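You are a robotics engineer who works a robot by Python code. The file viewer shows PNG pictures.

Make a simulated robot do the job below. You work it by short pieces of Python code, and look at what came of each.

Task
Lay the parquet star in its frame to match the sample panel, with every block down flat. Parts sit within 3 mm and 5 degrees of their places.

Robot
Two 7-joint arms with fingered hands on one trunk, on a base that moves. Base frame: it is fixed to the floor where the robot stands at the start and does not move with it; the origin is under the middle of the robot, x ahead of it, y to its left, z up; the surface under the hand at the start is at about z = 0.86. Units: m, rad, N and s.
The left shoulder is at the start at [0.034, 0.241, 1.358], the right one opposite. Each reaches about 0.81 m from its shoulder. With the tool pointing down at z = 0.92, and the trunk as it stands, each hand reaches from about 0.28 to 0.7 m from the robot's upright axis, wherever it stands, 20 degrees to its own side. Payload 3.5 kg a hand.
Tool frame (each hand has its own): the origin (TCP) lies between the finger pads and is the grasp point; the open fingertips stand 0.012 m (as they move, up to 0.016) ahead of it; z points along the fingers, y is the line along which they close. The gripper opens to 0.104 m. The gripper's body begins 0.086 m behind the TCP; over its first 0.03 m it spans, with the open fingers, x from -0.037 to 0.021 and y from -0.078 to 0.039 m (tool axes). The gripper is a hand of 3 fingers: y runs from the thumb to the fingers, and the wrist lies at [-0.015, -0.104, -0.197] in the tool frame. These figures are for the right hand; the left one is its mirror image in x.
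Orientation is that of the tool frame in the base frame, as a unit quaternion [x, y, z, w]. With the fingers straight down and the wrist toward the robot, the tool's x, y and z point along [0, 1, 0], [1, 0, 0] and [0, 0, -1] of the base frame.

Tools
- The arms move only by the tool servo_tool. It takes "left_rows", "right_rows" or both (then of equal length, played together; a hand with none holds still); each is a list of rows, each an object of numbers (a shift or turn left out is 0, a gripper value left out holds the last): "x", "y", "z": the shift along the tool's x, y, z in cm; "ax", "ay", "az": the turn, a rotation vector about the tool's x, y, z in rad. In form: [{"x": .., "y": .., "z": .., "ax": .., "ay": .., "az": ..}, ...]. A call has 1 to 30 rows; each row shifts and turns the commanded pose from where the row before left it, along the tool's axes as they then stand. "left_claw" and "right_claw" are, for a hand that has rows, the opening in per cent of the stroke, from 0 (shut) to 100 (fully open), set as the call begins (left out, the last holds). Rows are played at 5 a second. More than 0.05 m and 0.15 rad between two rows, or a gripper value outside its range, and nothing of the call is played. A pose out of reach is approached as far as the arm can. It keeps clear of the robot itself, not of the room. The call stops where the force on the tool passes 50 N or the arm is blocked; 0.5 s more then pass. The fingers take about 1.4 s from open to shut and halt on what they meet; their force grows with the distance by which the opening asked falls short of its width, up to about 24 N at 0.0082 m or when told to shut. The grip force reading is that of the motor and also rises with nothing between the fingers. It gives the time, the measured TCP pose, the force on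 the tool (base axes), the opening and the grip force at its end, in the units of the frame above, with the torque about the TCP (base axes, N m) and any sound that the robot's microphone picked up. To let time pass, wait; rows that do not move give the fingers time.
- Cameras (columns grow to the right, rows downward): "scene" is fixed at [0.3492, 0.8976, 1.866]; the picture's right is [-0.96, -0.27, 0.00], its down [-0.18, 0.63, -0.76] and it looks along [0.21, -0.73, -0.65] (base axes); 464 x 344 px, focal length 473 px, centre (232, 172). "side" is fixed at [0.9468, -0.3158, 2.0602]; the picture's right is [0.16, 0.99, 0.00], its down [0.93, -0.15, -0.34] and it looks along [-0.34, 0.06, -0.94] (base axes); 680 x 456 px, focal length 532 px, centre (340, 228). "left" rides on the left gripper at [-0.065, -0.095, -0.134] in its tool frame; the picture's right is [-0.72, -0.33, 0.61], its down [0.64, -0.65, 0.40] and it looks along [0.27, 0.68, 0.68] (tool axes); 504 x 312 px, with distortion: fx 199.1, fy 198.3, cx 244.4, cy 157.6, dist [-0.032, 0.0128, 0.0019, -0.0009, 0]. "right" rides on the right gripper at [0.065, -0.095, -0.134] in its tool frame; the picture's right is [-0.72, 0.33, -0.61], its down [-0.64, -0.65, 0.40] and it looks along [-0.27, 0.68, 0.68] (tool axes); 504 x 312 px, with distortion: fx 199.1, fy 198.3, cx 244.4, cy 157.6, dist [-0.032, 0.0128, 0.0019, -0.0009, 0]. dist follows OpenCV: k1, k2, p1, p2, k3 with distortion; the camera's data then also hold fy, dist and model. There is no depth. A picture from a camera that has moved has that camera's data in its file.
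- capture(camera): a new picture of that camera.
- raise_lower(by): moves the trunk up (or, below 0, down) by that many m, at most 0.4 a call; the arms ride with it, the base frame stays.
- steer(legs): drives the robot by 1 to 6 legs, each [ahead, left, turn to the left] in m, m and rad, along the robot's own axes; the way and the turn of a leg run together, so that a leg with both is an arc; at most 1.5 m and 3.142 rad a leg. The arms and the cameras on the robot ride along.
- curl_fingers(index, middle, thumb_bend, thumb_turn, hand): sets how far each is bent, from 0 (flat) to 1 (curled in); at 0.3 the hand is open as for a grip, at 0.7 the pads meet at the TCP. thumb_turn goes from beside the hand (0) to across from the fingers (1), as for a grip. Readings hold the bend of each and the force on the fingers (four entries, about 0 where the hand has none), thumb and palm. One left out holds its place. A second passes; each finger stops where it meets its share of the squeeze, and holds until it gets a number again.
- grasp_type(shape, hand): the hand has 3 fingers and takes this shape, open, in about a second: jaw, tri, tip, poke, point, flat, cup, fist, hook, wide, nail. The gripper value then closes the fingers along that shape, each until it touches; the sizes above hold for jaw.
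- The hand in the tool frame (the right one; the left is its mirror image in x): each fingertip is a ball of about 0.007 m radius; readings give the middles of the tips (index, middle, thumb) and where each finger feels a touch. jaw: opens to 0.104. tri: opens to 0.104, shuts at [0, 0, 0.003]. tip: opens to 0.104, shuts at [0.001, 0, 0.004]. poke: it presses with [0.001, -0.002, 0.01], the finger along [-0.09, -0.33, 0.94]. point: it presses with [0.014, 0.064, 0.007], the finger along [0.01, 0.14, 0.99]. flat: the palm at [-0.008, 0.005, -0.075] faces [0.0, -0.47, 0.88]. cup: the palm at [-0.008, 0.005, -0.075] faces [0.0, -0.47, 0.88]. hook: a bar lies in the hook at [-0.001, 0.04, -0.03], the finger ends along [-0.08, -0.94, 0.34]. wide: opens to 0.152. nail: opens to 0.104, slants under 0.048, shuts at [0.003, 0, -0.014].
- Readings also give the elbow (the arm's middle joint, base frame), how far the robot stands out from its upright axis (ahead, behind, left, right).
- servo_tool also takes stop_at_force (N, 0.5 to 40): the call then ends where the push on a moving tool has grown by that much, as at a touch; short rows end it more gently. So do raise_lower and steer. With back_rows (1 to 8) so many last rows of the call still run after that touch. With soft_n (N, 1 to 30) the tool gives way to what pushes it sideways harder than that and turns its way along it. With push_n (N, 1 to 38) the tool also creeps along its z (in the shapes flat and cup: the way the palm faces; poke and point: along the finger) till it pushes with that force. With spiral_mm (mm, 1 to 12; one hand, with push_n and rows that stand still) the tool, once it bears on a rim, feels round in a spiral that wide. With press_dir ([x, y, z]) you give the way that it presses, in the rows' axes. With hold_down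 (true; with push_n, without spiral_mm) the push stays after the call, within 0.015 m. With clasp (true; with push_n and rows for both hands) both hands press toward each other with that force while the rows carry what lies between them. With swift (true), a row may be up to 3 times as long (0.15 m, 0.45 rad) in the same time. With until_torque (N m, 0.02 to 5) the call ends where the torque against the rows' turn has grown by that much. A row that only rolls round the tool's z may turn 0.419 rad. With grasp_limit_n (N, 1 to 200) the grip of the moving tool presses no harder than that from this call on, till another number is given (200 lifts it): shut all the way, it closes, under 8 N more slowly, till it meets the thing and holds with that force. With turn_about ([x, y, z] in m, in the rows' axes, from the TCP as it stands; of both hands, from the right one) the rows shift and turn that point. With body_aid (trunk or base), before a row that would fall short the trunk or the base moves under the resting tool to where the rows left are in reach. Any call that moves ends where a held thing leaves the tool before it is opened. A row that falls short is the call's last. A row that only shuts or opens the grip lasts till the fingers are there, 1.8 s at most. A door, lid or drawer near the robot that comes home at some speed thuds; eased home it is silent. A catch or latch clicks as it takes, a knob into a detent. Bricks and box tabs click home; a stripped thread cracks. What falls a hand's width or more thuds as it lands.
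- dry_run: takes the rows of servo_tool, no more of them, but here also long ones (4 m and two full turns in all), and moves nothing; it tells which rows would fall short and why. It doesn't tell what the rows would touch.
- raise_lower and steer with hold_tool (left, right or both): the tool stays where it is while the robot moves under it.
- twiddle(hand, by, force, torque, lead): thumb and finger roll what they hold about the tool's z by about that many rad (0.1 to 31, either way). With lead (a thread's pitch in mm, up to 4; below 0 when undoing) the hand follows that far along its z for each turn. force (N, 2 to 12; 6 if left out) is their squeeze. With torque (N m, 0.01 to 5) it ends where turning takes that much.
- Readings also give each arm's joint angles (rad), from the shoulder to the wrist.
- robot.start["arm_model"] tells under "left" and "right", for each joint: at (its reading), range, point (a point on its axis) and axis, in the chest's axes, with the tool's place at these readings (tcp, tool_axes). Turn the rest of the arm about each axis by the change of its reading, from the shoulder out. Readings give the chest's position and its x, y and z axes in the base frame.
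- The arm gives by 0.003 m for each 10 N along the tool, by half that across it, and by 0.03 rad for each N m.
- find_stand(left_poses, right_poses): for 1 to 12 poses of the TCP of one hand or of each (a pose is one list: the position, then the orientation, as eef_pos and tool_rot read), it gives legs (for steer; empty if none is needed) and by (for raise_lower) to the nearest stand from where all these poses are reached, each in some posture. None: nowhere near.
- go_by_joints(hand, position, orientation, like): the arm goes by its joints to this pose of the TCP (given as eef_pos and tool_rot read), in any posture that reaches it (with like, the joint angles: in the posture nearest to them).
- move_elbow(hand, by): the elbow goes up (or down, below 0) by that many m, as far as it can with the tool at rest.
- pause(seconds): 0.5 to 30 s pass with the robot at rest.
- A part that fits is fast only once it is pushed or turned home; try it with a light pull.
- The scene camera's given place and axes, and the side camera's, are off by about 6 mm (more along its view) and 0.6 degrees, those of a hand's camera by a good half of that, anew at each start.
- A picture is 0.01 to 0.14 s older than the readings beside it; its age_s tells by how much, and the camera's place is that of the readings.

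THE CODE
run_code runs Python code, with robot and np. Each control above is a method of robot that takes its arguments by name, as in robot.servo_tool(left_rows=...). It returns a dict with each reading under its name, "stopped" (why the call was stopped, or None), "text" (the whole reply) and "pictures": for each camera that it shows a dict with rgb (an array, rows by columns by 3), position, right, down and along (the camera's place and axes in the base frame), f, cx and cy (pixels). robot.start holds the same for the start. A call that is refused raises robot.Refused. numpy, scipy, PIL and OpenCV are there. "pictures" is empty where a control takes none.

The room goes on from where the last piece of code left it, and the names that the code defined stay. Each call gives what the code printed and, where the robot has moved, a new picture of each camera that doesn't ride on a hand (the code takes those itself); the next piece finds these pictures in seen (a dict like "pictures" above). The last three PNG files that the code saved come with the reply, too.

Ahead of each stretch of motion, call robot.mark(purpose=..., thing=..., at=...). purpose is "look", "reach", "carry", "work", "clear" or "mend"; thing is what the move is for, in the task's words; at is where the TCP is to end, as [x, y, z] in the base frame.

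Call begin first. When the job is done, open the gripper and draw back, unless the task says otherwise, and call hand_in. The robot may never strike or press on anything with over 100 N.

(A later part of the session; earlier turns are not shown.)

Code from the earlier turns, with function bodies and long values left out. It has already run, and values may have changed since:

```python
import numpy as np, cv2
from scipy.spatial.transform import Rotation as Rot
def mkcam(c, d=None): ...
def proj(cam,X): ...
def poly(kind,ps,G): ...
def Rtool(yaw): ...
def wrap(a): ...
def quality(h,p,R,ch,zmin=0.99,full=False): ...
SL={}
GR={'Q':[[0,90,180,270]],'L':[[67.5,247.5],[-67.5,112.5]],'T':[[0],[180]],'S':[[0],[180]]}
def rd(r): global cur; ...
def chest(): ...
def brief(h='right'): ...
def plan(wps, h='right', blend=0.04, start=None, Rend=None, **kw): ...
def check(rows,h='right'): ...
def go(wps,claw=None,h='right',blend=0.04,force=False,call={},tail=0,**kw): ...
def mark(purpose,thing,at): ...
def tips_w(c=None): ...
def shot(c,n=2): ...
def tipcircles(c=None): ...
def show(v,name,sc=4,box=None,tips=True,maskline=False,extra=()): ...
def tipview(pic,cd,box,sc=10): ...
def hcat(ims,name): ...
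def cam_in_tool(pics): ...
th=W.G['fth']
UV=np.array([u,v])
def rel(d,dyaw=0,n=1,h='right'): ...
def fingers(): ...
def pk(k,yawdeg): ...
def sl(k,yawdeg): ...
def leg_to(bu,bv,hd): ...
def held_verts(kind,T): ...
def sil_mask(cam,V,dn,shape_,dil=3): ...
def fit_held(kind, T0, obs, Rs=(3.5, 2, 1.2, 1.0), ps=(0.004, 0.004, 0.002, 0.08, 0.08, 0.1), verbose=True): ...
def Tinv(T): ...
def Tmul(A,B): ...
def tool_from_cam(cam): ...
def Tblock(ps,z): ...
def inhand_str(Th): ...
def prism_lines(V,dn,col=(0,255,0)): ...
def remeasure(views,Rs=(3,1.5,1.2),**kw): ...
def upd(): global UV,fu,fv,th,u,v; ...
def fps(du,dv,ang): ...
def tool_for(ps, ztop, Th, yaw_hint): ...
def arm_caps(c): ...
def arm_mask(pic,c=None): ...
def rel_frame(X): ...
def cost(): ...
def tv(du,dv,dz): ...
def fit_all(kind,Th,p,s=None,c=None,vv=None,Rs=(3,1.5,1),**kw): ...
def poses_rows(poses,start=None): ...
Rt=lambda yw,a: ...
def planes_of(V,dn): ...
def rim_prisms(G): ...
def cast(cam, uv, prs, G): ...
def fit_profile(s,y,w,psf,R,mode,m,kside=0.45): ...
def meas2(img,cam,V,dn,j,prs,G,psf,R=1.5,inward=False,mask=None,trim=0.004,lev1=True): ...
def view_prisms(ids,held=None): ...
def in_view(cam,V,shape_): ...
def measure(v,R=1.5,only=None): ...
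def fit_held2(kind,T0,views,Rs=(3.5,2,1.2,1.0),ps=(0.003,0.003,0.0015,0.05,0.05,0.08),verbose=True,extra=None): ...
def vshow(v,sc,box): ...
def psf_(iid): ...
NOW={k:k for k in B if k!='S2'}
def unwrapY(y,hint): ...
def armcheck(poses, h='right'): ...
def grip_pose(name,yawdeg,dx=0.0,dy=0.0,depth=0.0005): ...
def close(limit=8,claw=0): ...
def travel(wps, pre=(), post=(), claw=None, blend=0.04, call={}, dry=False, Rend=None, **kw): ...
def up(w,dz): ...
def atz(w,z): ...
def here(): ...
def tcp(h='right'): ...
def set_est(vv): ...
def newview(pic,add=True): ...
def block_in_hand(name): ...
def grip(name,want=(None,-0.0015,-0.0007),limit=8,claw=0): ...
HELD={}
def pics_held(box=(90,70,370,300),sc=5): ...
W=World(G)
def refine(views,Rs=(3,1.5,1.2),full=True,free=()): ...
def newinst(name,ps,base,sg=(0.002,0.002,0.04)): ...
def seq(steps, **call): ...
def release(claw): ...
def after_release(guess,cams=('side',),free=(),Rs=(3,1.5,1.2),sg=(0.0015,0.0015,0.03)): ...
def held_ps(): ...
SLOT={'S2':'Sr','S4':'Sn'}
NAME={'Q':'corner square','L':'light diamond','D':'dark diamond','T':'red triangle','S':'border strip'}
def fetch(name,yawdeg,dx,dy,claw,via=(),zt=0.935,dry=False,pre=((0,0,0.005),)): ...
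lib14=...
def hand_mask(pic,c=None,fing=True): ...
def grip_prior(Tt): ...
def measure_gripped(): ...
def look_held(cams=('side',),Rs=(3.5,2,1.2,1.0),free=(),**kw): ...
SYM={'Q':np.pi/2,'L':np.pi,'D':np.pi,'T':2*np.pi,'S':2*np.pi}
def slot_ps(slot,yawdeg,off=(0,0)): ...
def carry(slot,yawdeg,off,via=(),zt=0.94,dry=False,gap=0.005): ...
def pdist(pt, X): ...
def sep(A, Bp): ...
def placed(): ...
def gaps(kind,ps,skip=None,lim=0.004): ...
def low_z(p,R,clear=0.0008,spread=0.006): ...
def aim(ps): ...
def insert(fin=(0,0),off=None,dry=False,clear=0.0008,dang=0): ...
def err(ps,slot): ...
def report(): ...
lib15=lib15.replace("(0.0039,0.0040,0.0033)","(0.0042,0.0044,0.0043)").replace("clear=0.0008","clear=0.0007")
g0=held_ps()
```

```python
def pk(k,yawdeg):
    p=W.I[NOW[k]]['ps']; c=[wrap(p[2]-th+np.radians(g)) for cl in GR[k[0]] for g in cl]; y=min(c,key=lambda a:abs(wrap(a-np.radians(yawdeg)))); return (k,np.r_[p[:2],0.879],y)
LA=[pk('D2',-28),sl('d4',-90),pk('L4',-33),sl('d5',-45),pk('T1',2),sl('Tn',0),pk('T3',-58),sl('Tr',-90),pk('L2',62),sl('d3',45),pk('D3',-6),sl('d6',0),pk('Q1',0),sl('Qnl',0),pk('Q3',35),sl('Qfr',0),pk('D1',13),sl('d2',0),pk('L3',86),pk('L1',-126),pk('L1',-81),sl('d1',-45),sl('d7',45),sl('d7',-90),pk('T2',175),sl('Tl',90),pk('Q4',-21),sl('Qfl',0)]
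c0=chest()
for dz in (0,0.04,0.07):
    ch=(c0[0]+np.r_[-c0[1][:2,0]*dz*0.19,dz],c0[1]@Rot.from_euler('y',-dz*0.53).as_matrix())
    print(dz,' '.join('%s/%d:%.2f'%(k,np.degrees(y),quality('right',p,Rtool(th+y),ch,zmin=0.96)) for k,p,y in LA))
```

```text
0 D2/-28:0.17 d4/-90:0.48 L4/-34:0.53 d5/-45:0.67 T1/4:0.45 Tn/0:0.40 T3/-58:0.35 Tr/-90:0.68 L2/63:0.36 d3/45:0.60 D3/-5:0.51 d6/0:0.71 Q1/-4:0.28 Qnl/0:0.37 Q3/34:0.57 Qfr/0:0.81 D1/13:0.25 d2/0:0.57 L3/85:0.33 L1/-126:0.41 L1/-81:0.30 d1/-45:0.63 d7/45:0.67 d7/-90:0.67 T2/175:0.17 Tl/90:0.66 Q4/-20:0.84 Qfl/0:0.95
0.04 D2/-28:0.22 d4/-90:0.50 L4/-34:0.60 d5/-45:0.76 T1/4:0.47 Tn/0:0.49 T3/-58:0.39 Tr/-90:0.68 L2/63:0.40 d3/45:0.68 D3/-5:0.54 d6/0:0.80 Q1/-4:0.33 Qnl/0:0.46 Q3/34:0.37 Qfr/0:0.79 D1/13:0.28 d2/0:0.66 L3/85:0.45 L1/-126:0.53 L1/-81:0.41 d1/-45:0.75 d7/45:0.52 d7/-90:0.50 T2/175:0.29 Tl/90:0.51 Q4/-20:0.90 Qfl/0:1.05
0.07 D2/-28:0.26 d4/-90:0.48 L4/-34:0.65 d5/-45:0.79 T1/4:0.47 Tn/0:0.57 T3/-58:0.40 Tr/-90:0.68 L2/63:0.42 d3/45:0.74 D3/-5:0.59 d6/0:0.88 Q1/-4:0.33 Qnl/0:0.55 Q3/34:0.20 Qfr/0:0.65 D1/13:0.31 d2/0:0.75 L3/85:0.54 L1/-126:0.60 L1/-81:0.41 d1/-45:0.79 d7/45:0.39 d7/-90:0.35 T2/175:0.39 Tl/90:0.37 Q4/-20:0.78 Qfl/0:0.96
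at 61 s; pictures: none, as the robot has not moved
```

```python
mark('clear','corner square',tcp()[0]+[0,0,0.05])
rd(robot.raise_lower(by=0.05)); brief()
vv=newview(shot('right')); oth=newview(shot('side')); refine([vv,oth],free=[NOW['Q2']]); set_est(vv); report()
def fetch(name,yawdeg,dx,dy,claw,via=(),zt=0.935,dry=False,pre=((0,0,0.005),),lift=True):
    g=grip_pose(name,yawdeg,dx=dx,dy=dy,depth=-0.0004); h0=here()
    if not dry: mark('reach',NAME[name[0]],g)
    r=travel(([atz(h0,max(zt,h0[2]+0.03))] if lift else [])+list(via)+[atz(g,zt),up(g,0.016)],pre=pre if lift else (),post=[up(g,0.005),g],claw=claw,blend=0.03,dry=dry)
    if r is None: return None
    vv=newview(shot('right')); oth=newview(shot('side')); refine([vv,oth],free=[NOW[name]]); set_est(vv); HELD['views']=[vv,oth]
    print('   ',inhand_str(block_in_hand(name)),'z by readings %.2f'%((tool_from_cam(mkcam(vv['pic'],W.CD['right']))[0][2]-W.G['zt']-W.G['h'])*1000)); return vv
vv=fetch('D2',-28,-0.003,0.0015,53,lift=False)
if vv: vshow(vv,5,(90,70,370,300)).save('a.png'); vshow(HELD['views'][1],7,(225,268,380,425)).save('b.png'); report()
```

```text
t=61.9 stop=None uv=[ 0.776  -0.2354] z=0.9524 yaw=1.57 tilt=[-0.37  0.29] F=[0.0, 0.4, -0.6] gap=0.0622 gf=0.0 elbow=[ 0.415 -0.246  1.049] q=[-0.37  0.46  1.11  1.92  0.65 -1.38  0.02]
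   views [('right', 151, 0.15, [-0.3, 0.1, 0.3, 0.2, -1.5, -1.0]), ('side', 183, 0.1, '')]
    Q2@2 [-66.91 -66.63   0.83] sd [0.2  0.2  0.29]
   S2 Sr [-0.51 -0.64 -0.06] {'Sn': 1.2, 'Qnr': 1.7}
   S4 Sn [ 0.12  0.82 -0.03] {'Sr': 1.2, 'Qnr': 0.8}
   Q2 Qnr [0.69 0.97 0.83] {'Sr': 1.7, 'Sn': 0.8}
t=67.3 stop=None uv=[0.5862 0.2676] z=0.8822 yaw=-28.58 tilt=[ 0.3  -0.12] F=[-0.4, -0.9, 0.2] gap=0.0544 gf=0.0 elbow=[0.613 0.074 1.168] q=[ 1.25  0.34 -1.76  1.62  0.87 -1.86  2.66]
   rows 17 miss mm [1.36 0.31 2.  ] yaw deg 0.03
   views [('right', 54, 0.19, [-0.1, 0.1, -0.7, 1.2, 0.3, -0.4]), ('side', 188, 0.1, '')]
    D2 [-257.53  438.    -95.88] sd [0.27 0.27 0.13]
    in hand mm [ 1.39 -1.7   2.35] tilt(x,y) [ 0.25 -0.04] ang -67.39 z by readings 1.87
   S2 Sr [-0.52 -0.58 -0.06] {'Sn': 1.2, 'Qnr': 1.7}
   S4 Sn [ 0.13  0.81 -0.04] {'Sr': 1.2, 'Qnr': 0.7}
   Q2 Qnr [0.64 0.99 0.8 ] {'Sr': 1.7, 'Sn': 0.7}
at 67 s; pictures: scene, side, a.png, b.png
```

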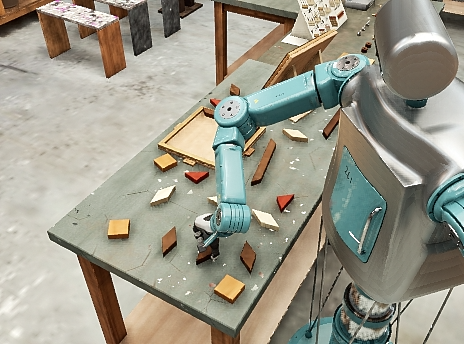

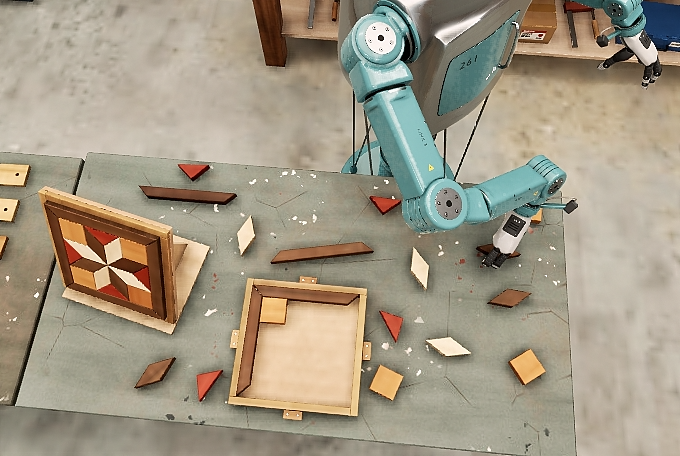

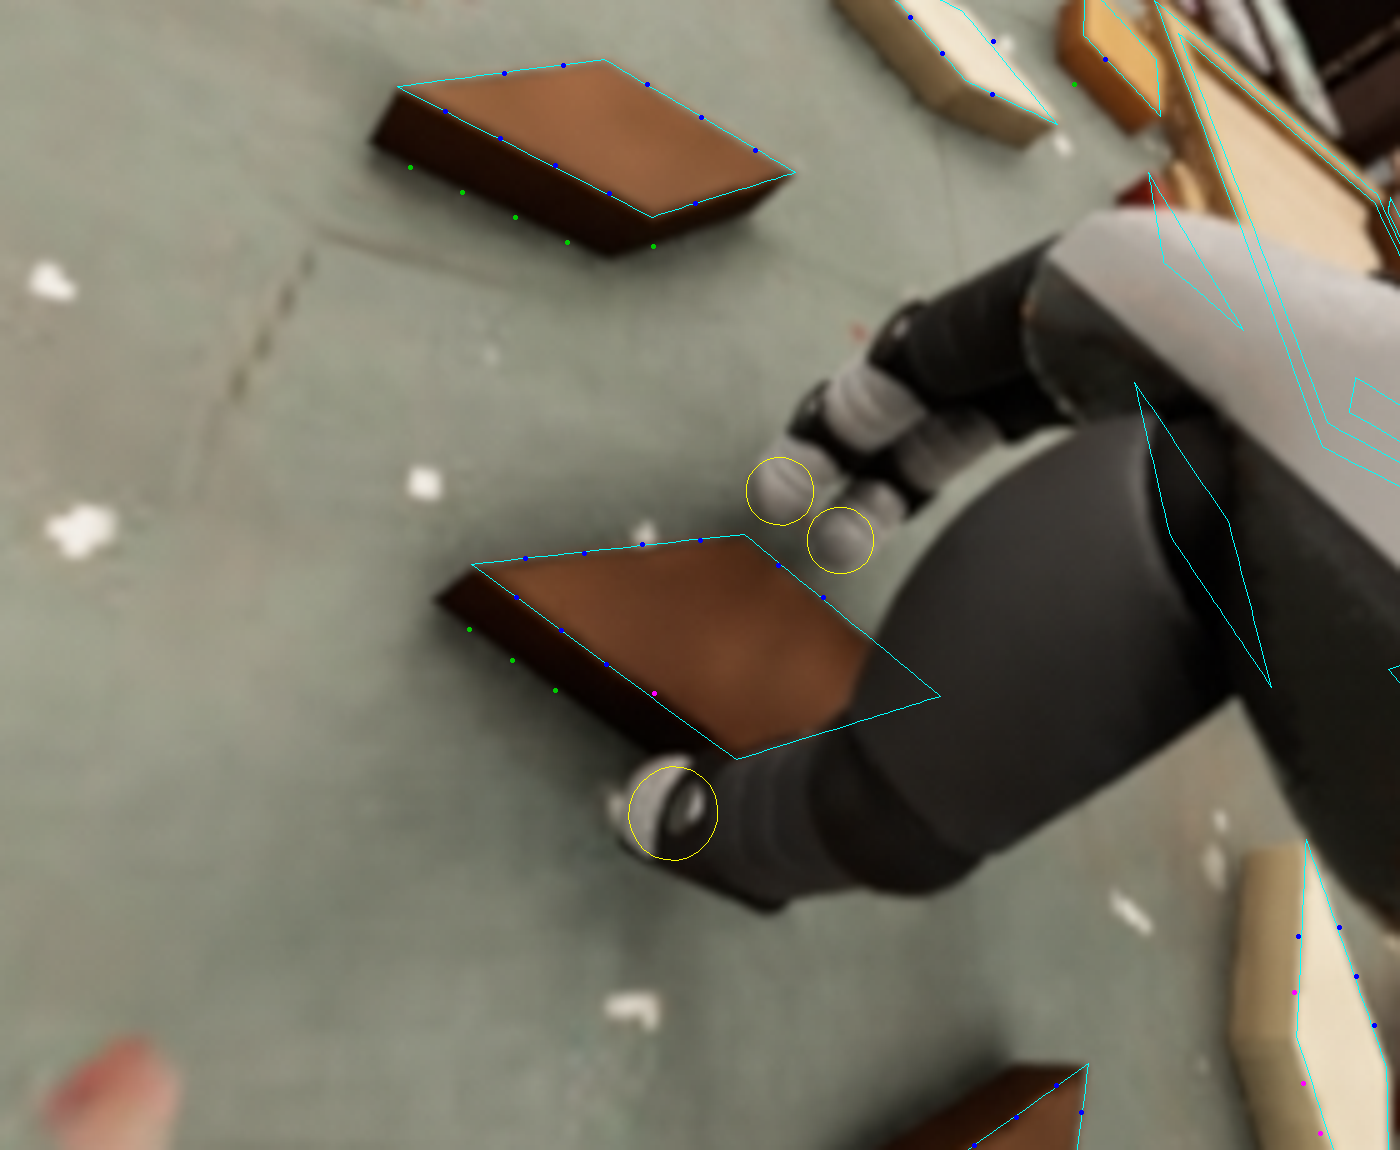

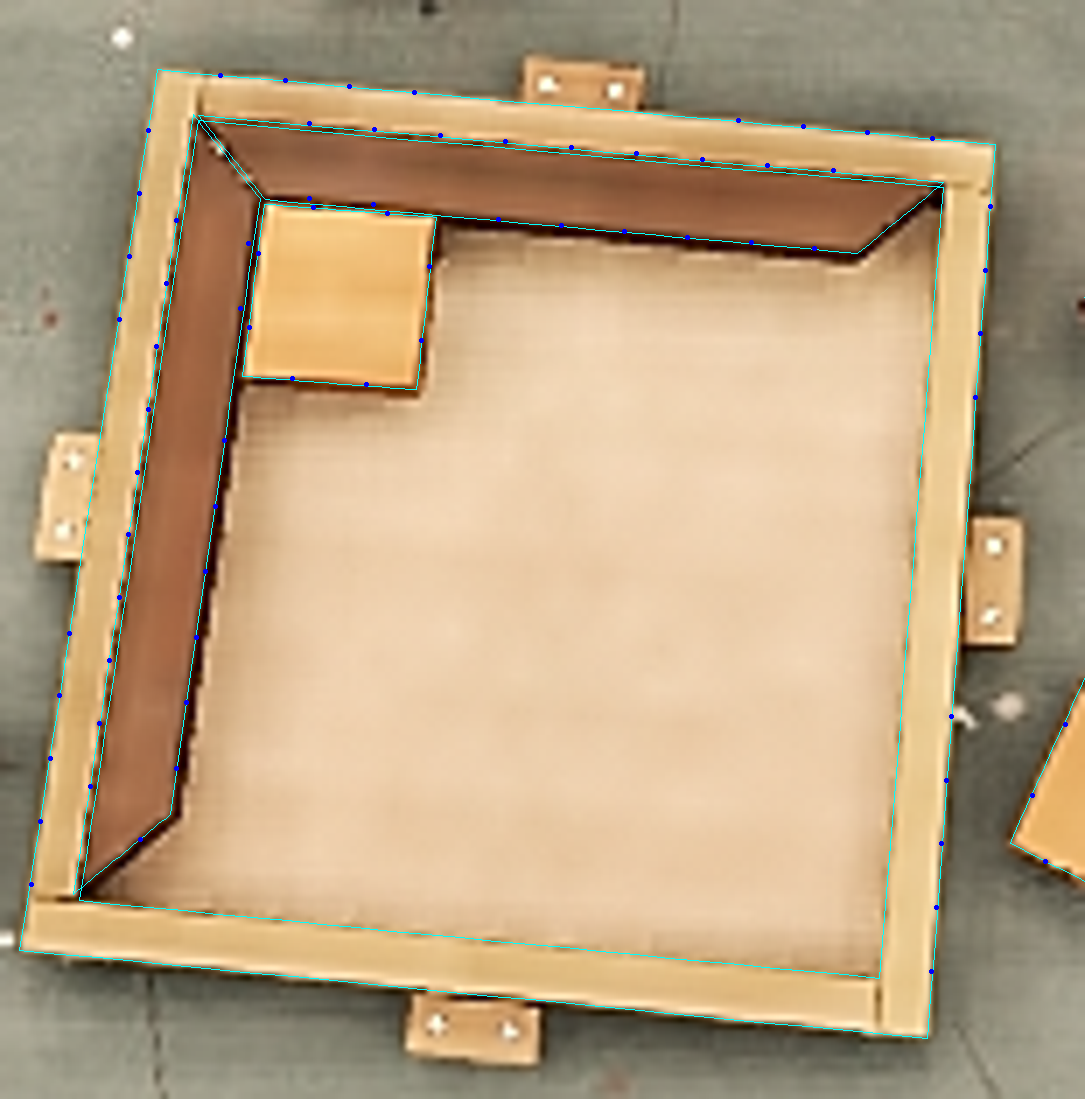

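```python
Th=grip('D2',want=(0.003,None,-0.0008)); Th=measure_gripped(); vshow(HELD['views'][0],6,(150,120,310,270)).save('c.png')
carry('d4',-90,(2.5,2.5),dry=True)
print([l for l in cur['text'].split('\n') if 'allow' in l])
```

```text
before in hand mm [ 1.39 -1.7   2.35] tilt(x,y) [ 0.25 -0.04] ang -67.39 fix [-1.6  0.   3.2]
t=69.1 stop=None uv=[0.5851 0.2661] z=0.8792 yaw=-28.58 tilt=[ 0.3  -0.12] F=[0.3, 0.2, 0.1] gap=0.0346 gf=7.9 elbow=[0.612 0.071 1.166] q=[ 1.24  0.35 -1.77  1.63  0.87 -1.85  2.67]
   > right_touch: [[0.0066, 0.018, 0.0038], [-0.0112, 0.0177, 0.0039], [0.0, -0.0202, 0.0031]]
    ['right_bend: [0.57, 0.57, 0.56, 1.0]', 'right_finger forces: [3.2, 2.2, 0.0, 0.0, 5.4, 0.1]', 'right_fingertips: [[0.0068, 0.0239, 0.0042], [-0.011, 0.0245, 0.0043], [0.0005, -0.0273, 0.0027]]', 'right_touch: [[0.0066, 0.018, 0.0038], [-0.0112, 0.0177, 0.0039], [0.0, -0.0202, 0.0031]]']
   views [('right', 53, 0.17, [-0.6, 0.1, 0.0, 1.3, -1.4, 0.1]), ('side', 186, 0.1, '')]
    D2@1 [-256.99  437.87  -94.58] sd [0.34 0.37 0.31]
   gripped in hand mm [ 2.55 -1.34 -0.97] tilt(x,y) [ 0.37 -0.15] ang -66.37
NOT MOVED: 17 every row is in reach elbow min z 1.170
["right joints allow a turn about the tool's z of: [0.524, -2.269]"]
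at 69 s; pictures: scene, side, c.png
```

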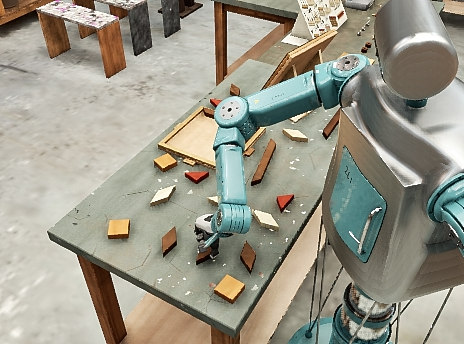

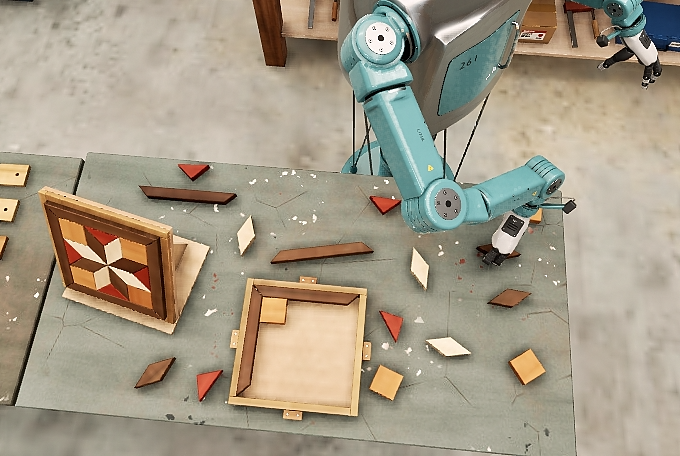

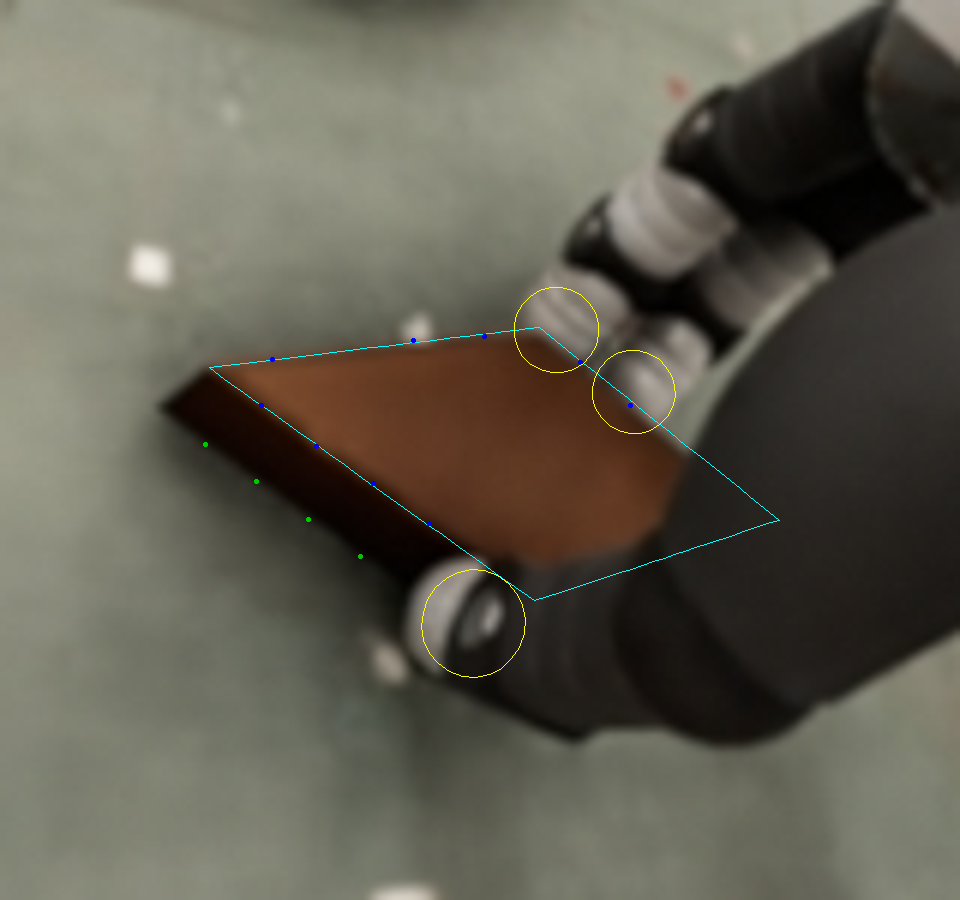

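```python
if carry('d4',-90,(2.5,2.5)) is not None:
    T=look_held(); print(err(held_ps(),'d4')); pics_held((120,90,370,300),6); insert(fin=(-0.5,-0.5),dry=True)
```

```text
t=73.0 stop=None uv=[ 0.7931 -0.1887] z=0.9160 yaw=-91.45 tilt=[-0.39 -0.29] F=[-1.0, 0.2, -0.3] gap=0.0329 gf=8.2 elbow=[ 0.613 -0.247  1.266] q=[ 1.27  1.5  -1.78  1.6   1.15 -1.54  2.62]
   > right_touch: [[0.0068, 0.0178, 0.0044], [-0.0113, 0.0183, 0.0039], [-0.0003, -0.0206, 0.0029]]
   rows 17 miss mm [-2.18 -1.69  2.28] yaw deg -0.33
    ['right_bend: [0.58, 0.58, 0.56, 1.0]', 'right_finger forces: [4.9, 3.4, 0.0, 0.0, 8.3, 0.0]', 'right_fingertips: [[0.0058, 0.0234, 0.0037], [-0.0116, 0.023, 0.0039], [0.0005, -0.0273, 0.0027]]', 'right_touch: [[0.0068, 0.0178, 0.0044], [-0.0113, 0.0183, 0.0039], [-0.0003, -0.0206, 0.0029]]']
   views [('right', 105, 0.1, [-0.9, 0.1, 0.3, -2.6, 1.2, -2.2])]
   held n [12] mad 0.30 sd [0.31 0.33 0.45] [0.55 1.   0.65]
   hand only  in hand mm [ 2.25 -1.17 -0.92] tilt(x,y) [0.13 1.32] ang -67.35
   held n [12, 2] mad 0.27 sd [0.29 0.31 0.41] [0.53 0.95 0.64]
   all        in hand mm [ 2.25 -1.13 -0.87] tilt(x,y) [0.21 1.35] ang -67.38
   bottom corners (frame mm) [[-95.4, -36.8], [-40.0, -38.2], [0.1, -0.1], [-55.3, 1.3]] over floor [24.1 24.1 24.8 24.9]
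[ 0.15  1.17 -1.44]
   fix [2.38 1.22] yaw 1.44 down -11.6 slide [-3. -3.] gaps on entry {'Sn': 3.2, 'Qnr': 1.7} at the end {'Sn': 0.2, 'Qnr': -1.3}
at 73 s; pictures: scene, side, a.png, b.png
```

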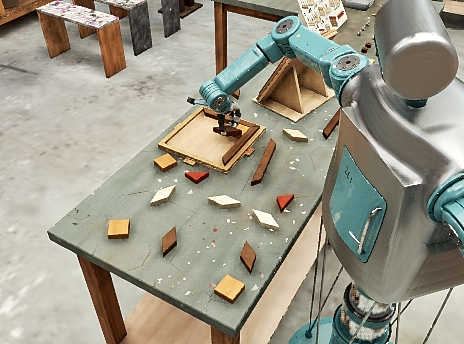

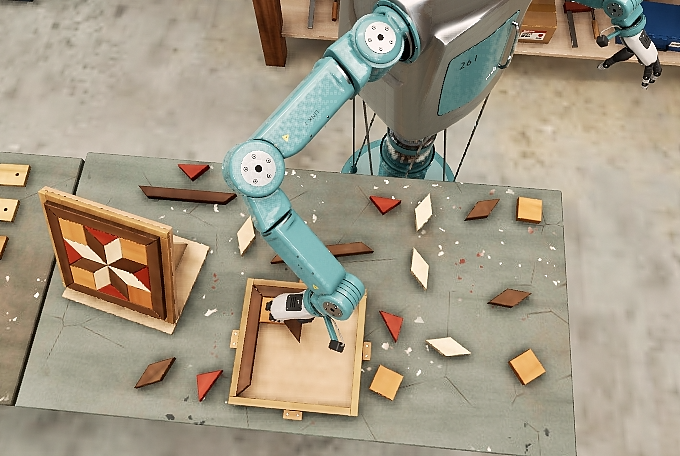

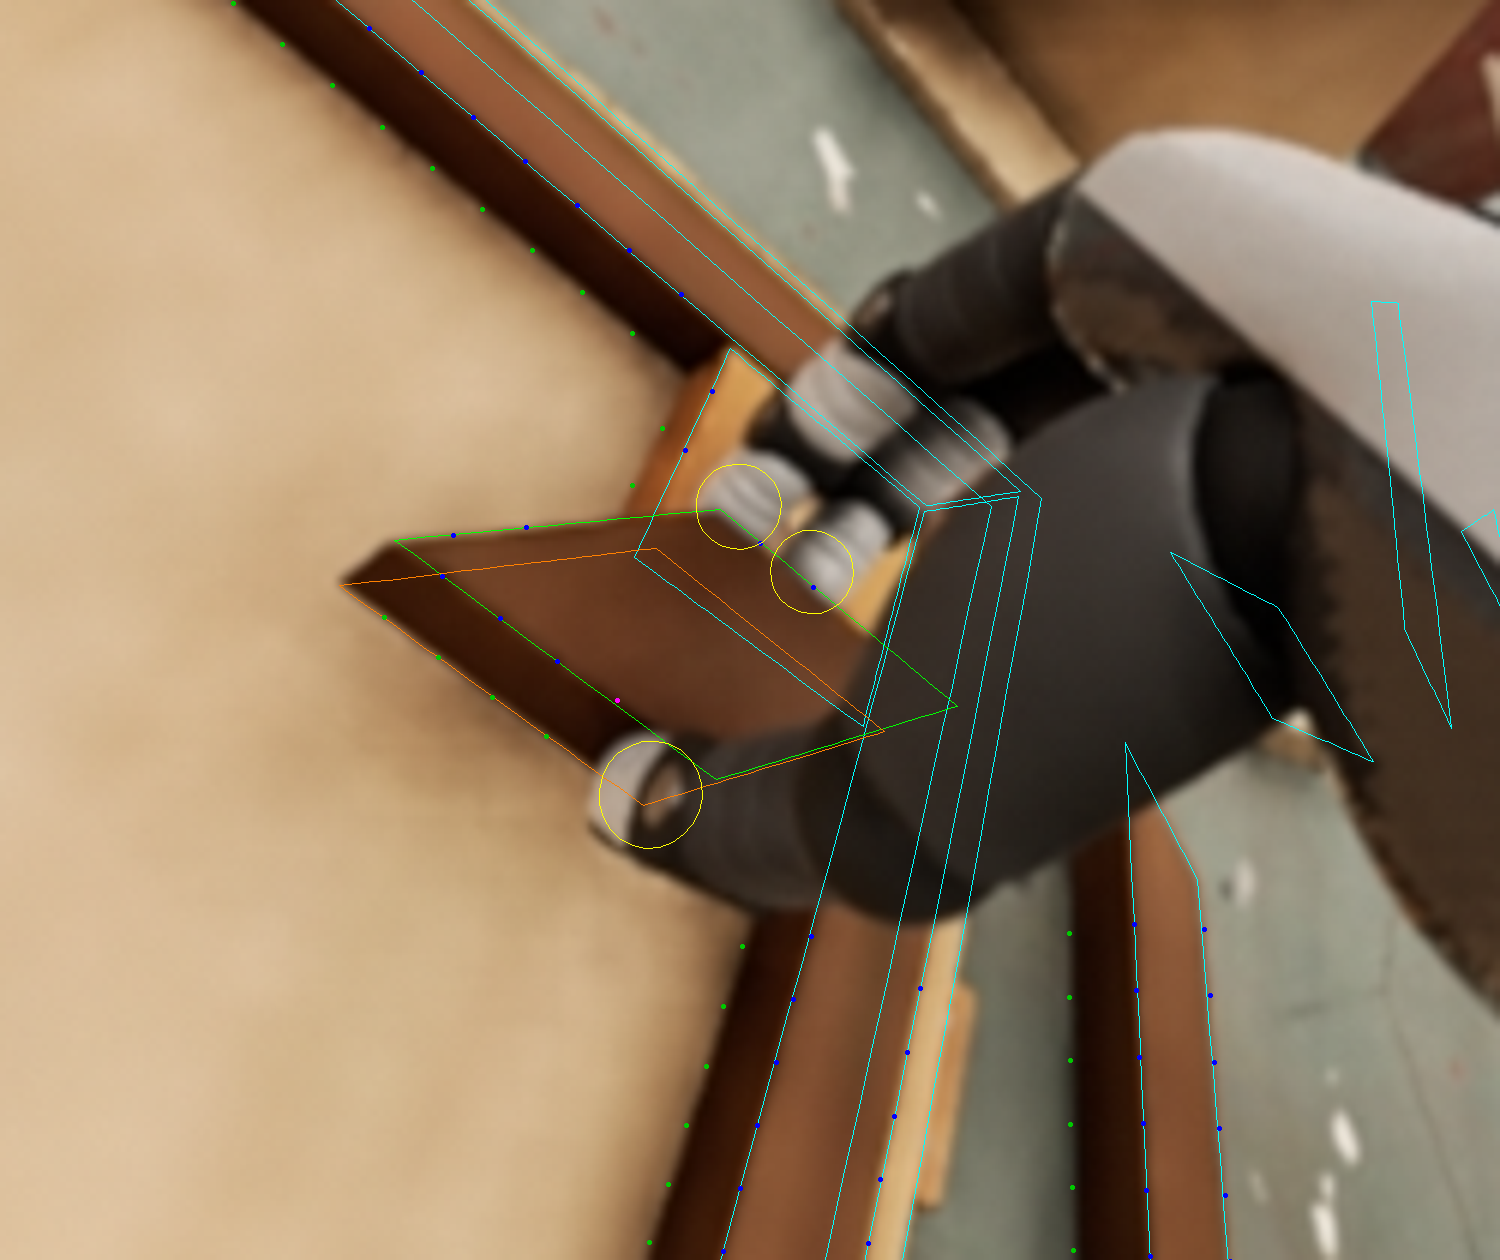

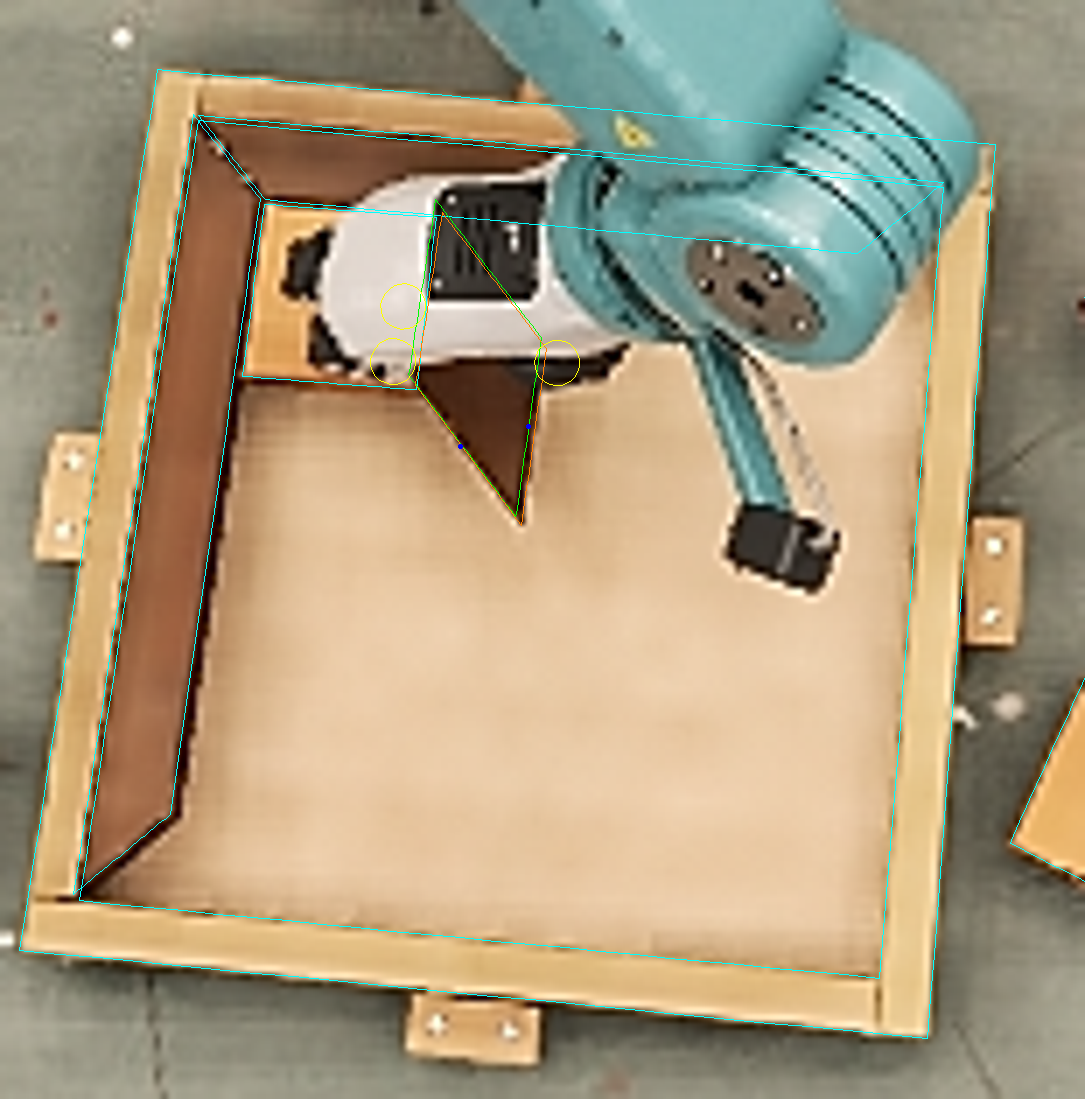

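```python
lib16 = r'''
EPV=[]
def new_epoch(near_ps=None,kind=None,sg_far=0.0003,sg_near=0.0010):
    global EPV
    EPV=[]
    for n,k in list(placed().items()):
        near=near_ps is not None and sep(poly(kind,near_ps,W.G),poly(n[0],W.I[k]['ps'],W.G))<0.004; s=sg_near if near else sg_far
        if n[0]=='S': s*=0.6
        newinst(n,W.I[k]['ps'],'zf',(s,s,s/(0.15 if n[0]=='S' else 0.05)))
def track(views,Rs=(3,1.5,1.2),extra=()):
    # refine the laid blocks with all views since they last moved
    free=list(placed().values())+list(extra)
    for R in Rs:
        for vv in views: measure(vv,R)
        W.solve(views=views if R!=Rs[-1] else EPV+[x for x in views if not any(x is y for y in EPV)],iters=3,freecam=False,freeG=[],insts=free if R<2.5 else list(extra))
    EPV.extend([x for x in views if not any(x is y for y in EPV)])
    print('   views',[(vv['name'],vv['n'],round(vv['mad'] or 0,2),(vv['d']*1000).round(1).tolist() if vv['name']=='right' else '') for vv in views])
def refine(views,Rs=(3,1.5,1.2),full=False,free=()): track(views,Rs,extra=[k for k in free if k not in placed().values()])
def after_release(guess,cams=('side',),Rs=(3,1.5,1.2),sg=(0.0012,0.0012,0.025)):
    k=newinst(HELD['name'],guess,'zf',sg); vv=newview(shot('right')); oth=[newview(shot(c)) for c in cams]
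    track([vv]+oth,Rs,extra=[k]); set_est(vv); HELD['views']=[vv]+oth; print('   laid',HELD['name'],err(W.I[k]['ps'],HELD['slot']),'drop shift',(err(W.I[k]['ps'],HELD['slot'])-err(guess,HELD['slot'])).round(2),'sd',(W.sd[k]*[1000,1000,57.3]).round(2)); return k
def check_in(box=(120,90,370,300)):
    new_epoch(HELD['fin'],HELD['kind']); T=look_held(); g0=held_ps(); print('   now',err(g0,HELD['slot']),'wanted',err(HELD['fin'],HELD['slot']),gaps(HELD['kind'],g0)); pics_held(box,6); return g0
def nudge(gain=1.0,extra=0.4,lim=0.5):
    p,R=tcp(); p1,R1,dy=aim(HELD['fin']); a=UV@(p1-p)[:2]*1000; n=np.linalg.norm(a)
    if n<lim and abs(dy)<0.7: print('   close enough',a.round(2),round(dy,2)); return False
    a=a*gain+a/n*extra; print('   nudge',a.round(2),round(dy,2)); seq([(a[0]/2,a[1]/2,0,dy/2)]*2,stop_at_force=3.0); return True
def drop(claw,box=(120,90,370,300)):
    g0=held_ps(); mark('clear',NAME[HELD['kind']],tcp()[0]+[0,0,0.04]); release(claw); k=after_release(g0); report(); pics_held(box,6); return k
'''
open('lib16.py','w').write(lib16); exec(lib16)
W.solve(iters=2,verbose=True); upd(); set_est(HELD['views'][0])
insert(fin=(-0.4,-0.4),off=(1.5,3.2)); g0=check_in()
```

```text
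aq=55.33(0.03) ad=55.37(0.05) at=54.58(0.06) Ls=241.66(0.15) ws=25.47(0.02) h=17.93(0.03) zt=861.94(0.39) fx=772.74(0.16) fy=-375.49(0.17) fth=-255.56(0.43) Fo=274.98(0.12) Fi=243.55(0.11) zr=882.24(0.39) zf=873.97(0.39)
side [ 2.5  0.7 -5.   0.8 -2.2 -0.6] [0.6 0.7 0.6 0.5 0.5 0.4]
scene [ 1.8 -3.3  7.9  0.1  1.1  3.5] [0.7 0.6 0.8 0.4 0.4 0.4]
left [-2.7  1.3 -2.5  3.4  1.6  0.4] [0.7 0.6 0.7 1.7 1.8 1.7]
right [-2.4 -1.7 -4.9 -2.4  5.1  5.2] [0.3 0.2 0.3 0.4 0.4 0.4]
[('right', 81, 0.15), ('right', 137, 0.13), ('right', 136, 0.09), ('right', 135, 0.08), ('right', 150, 0.09), ('side', 189, 0.09), ('right', 151, 0.15), ('side', 183, 0.1), ('right', 54, 0.18), ('side', 188, 0.1), ('right', 56, 0.22), ('right', 105, 0.1)]
   fix [1.44 1.99] yaw 1.44 down -11.5 slide [-1.9 -3.6] gaps on entry {'Sn': 2.2, 'Qnr': 2.5} at the end {'Sn': 0.3, 'Qnr': -1.1}
t=74.5 stop=None uv=[ 0.7915 -0.1902] z=0.9049 yaw=-90.06 tilt=[-0.14 -0.21] F=[-0.5, 0.7, 0.3] gap=0.0329 gf=7.6 elbow=[ 0.614 -0.247  1.262] q=[ 1.24  1.49 -1.78  1.59  1.14 -1.5   2.62]
   > right_touch: [[0.0065, 0.0182, 0.004], [-0.0107, 0.017, 0.005], [-0.0005, -0.0211, 0.003]]
    ['right_bend: [0.58, 0.58, 0.56, 1.0]', 'right_finger forces: [4.9, 3.9, 0.1, 0.0, 8.4, 0.0]', 'right_fingertips: [[0.0058, 0.0234, 0.0037], [-0.0116, 0.023, 0.0039], [0.0005, -0.0273, 0.0027]]', 'right_touch: [[0.0065, 0.0182, 0.004], [-0.0107, 0.017, 0.005], [-0.0005, -0.0211, 0.003]]']
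   views [('right', 105, 0.1, [-0.6, 0.2, -0.3, -2.9, -1.9, -1.1])]
   held n [13] mad 0.44 sd [0.27 0.34 0.45] [0.57 0.99 0.61]
   hand only  in hand mm [ 2.51 -1.47 -0.97] tilt(x,y) [-0.27  0.57] ang -67.09
   held n [13, 2] mad 0.30 sd [0.26 0.3  0.41] [0.55 0.95 0.6 ]
   all        in hand mm [ 2.5  -1.57 -1.07] tilt(x,y) [-0.36  0.52] ang -67.13
   bottom corners (frame mm) [[-95.0, -38.9], [-39.6, -38.7], [-0.6, 0.6], [-56.0, 0.4]] over floor [12.4 12.9 13.8 13.2]
   now [-0.09  0.57  0.23] wanted [-0.4 -0.4  0. ] {'Sn': 0.7, 'Qnr': -0.1}
at 75 s; pictures: scene, side, a.png, b.png
```

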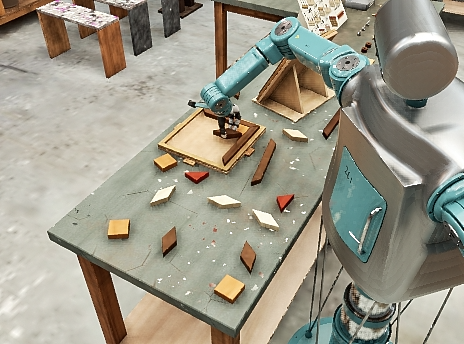

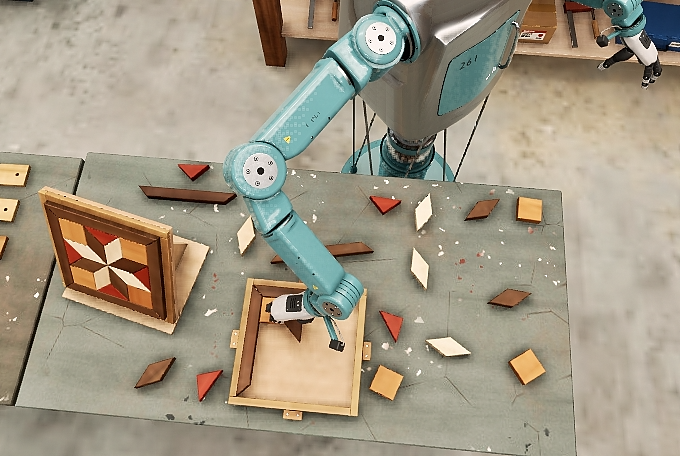

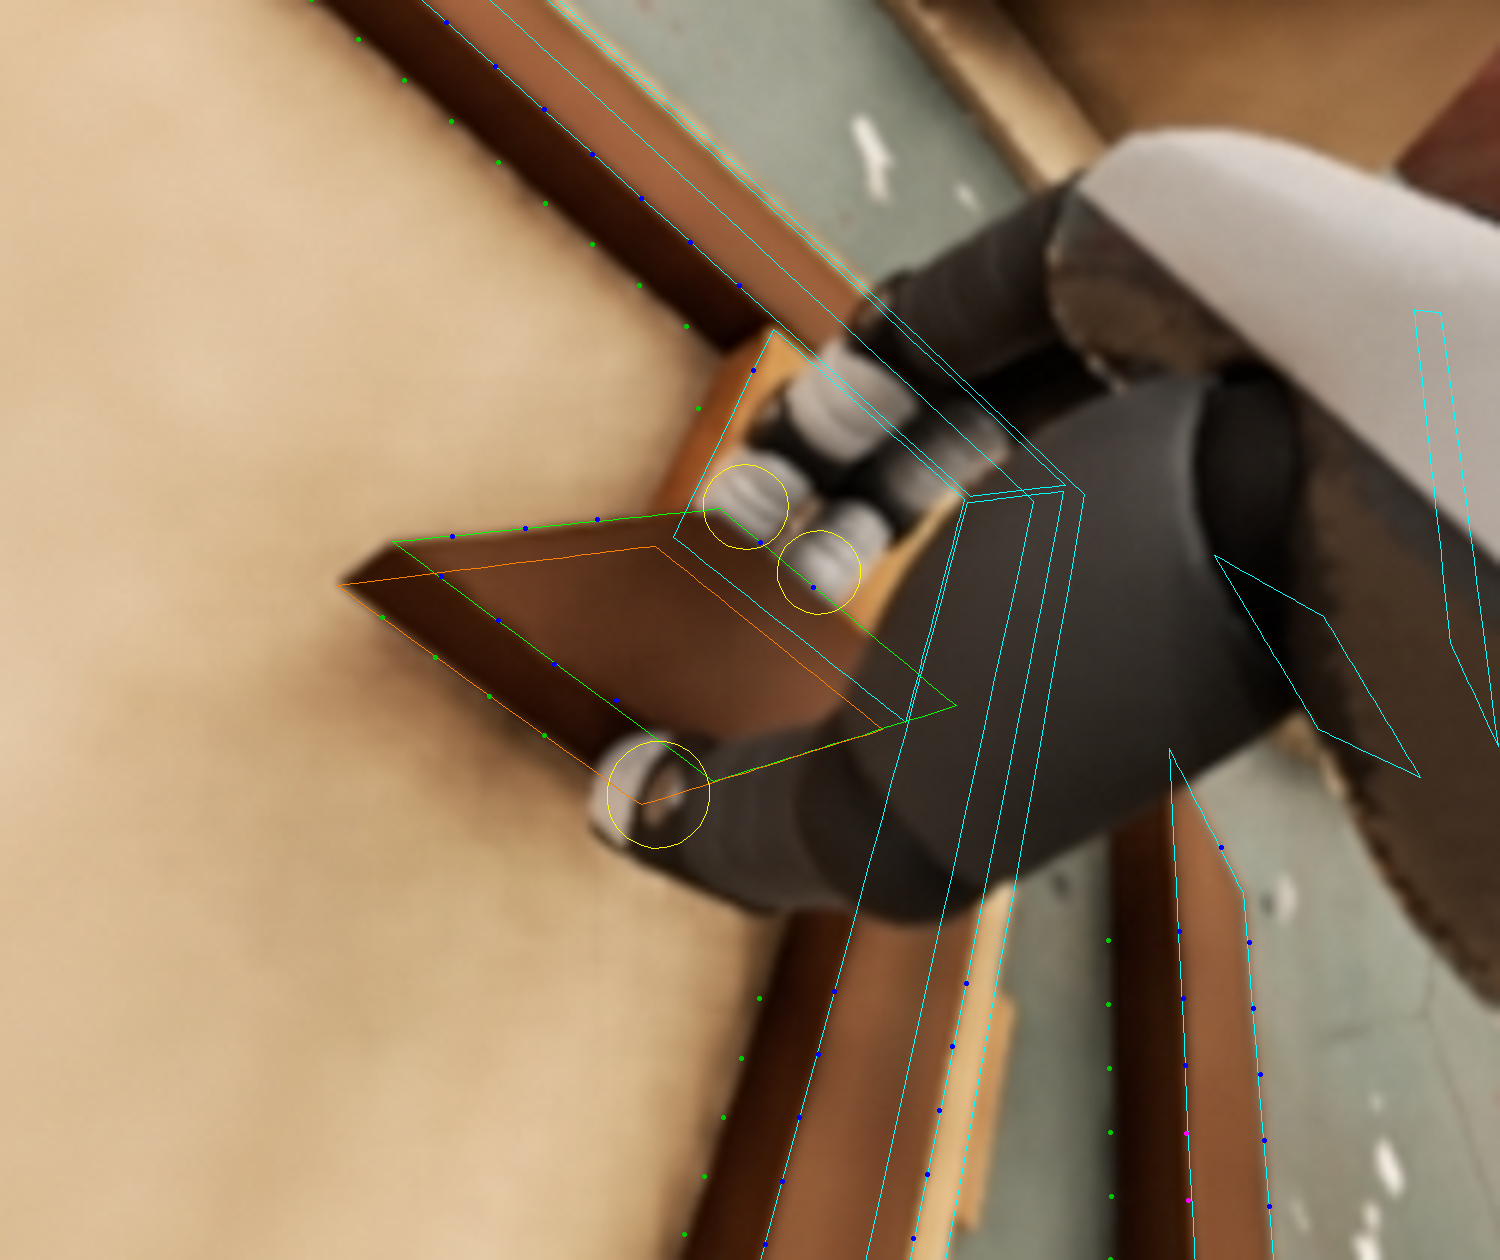

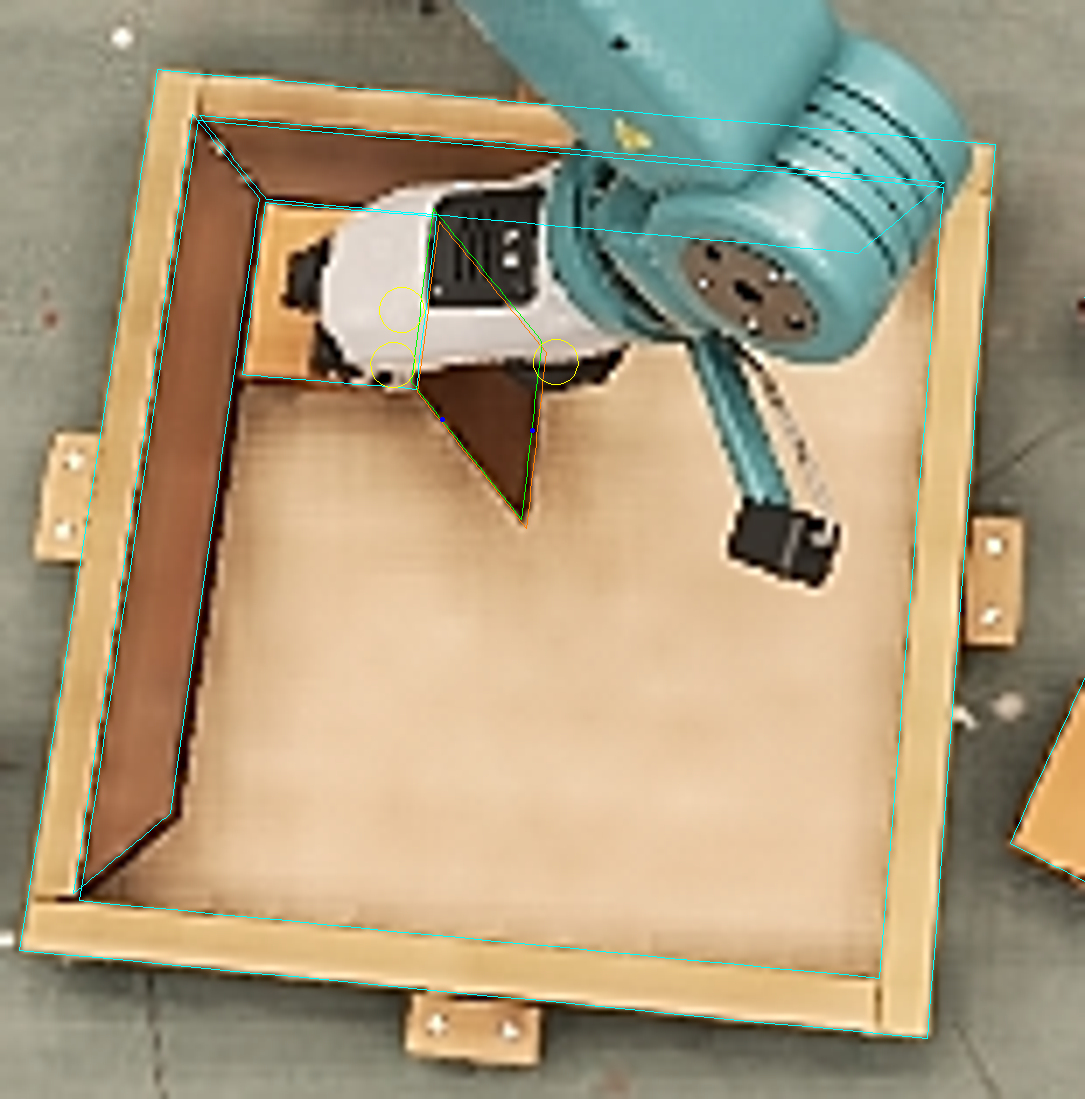

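```python
if nudge(extra=0.1): g0=check_in()
k=drop(45)
```

```text
nudge [-0.38 -1.08] -0.23
t=75.2 stop=None uv=[ 0.7915 -0.1915] z=0.9041 yaw=-90.29 tilt=[-0.04 -0.34] F=[0.8, -0.1, 0.0] gap=0.0329 gf=8.2 elbow=[ 0.616 -0.246  1.262] q=[ 1.24  1.5  -1.79  1.59  1.14 -1.5   2.61]
   > right_touch: [[0.0064, 0.0183, 0.0049], [-0.0107, 0.0169, 0.0049], [-0.0009, -0.021, 0.0039]]
   views [('right', 101, 0.11, [-0.2, 0.5, -0.7, -2.0, -0.7, -2.4])]
   held n [13] mad 0.49 sd [0.27 0.34 0.45] [0.57 0.98 0.6 ]
   hand only  in hand mm [ 2.5  -1.48 -0.97] tilt(x,y) [-0.22  0.74] ang -67.05
   held n [13, 2] mad 0.33 sd [0.25 0.3  0.41] [0.55 0.94 0.59]
   all        in hand mm [ 2.45 -1.64 -1.15] tilt(x,y) [-0.32  0.68] ang -67.13
   bottom corners (frame mm) [[-95.4, -39.8], [-40.0, -39.6], [-1.0, -0.4], [-56.4, -0.6]] over floor [12.5 13.  13.9 13.4]
   now [-0.46 -0.43  0.2 ] wanted [-0.4 -0.4  0. ] {'Sn': 0.2, 'Qnr': -1.1}
t=76.4 stop=None uv=[ 0.7915 -0.1914] z=0.9042 yaw=-90.29 tilt=[-0.04 -0.34] F=[0.3, -0.4, 0.6] gap=0.0459 gf=0.1 elbow=[ 0.616 -0.246  1.262] q=[ 1.24  1.5  -1.79  1.59  1.14 -1.5   2.61]
    ['right_bend: [0.52, 0.52, 0.52, 1.0]', 'right_finger forces: [0.0, 0.2, 0.0, 0.1, 0.0, 0.1]', 'right_fingertips: [[0.0057, 0.0304, 0.0036], [-0.0104, 0.0312, 0.0052], [0.0002, -0.0321, 0.0034]]']
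   views [('right', 120, 0.11, [0.2, 0.2, -0.1, -1.8, -0.4, -2.1]), ('side', 156, 0.1, '')]
   laid D2 [-0.06  0.64 -1.26] drop shift [ 0.4   1.07 -1.46] sd [0.18 0.18 0.23]
   S2 Sr [-0.88 -0.79  0.06] {'Sn': 1.7, 'Qnr': 0.7}
   S4 Sn [ 0.05  1.45 -0.04] {'Sr': 1.7, 'Qnr': 0.2, 'd4': 0.3}
   Q2 Qnr [-0.19 -0.6   0.33] {'Sr': 0.7, 'Sn': 0.2, 'd4': 1.5}
   D2 d4 [-0.06  0.64 -1.26] {'Sn': 0.3, 'Qnr': 1.5}
at 76 s; pictures: scene, side, a.png, b.png
```

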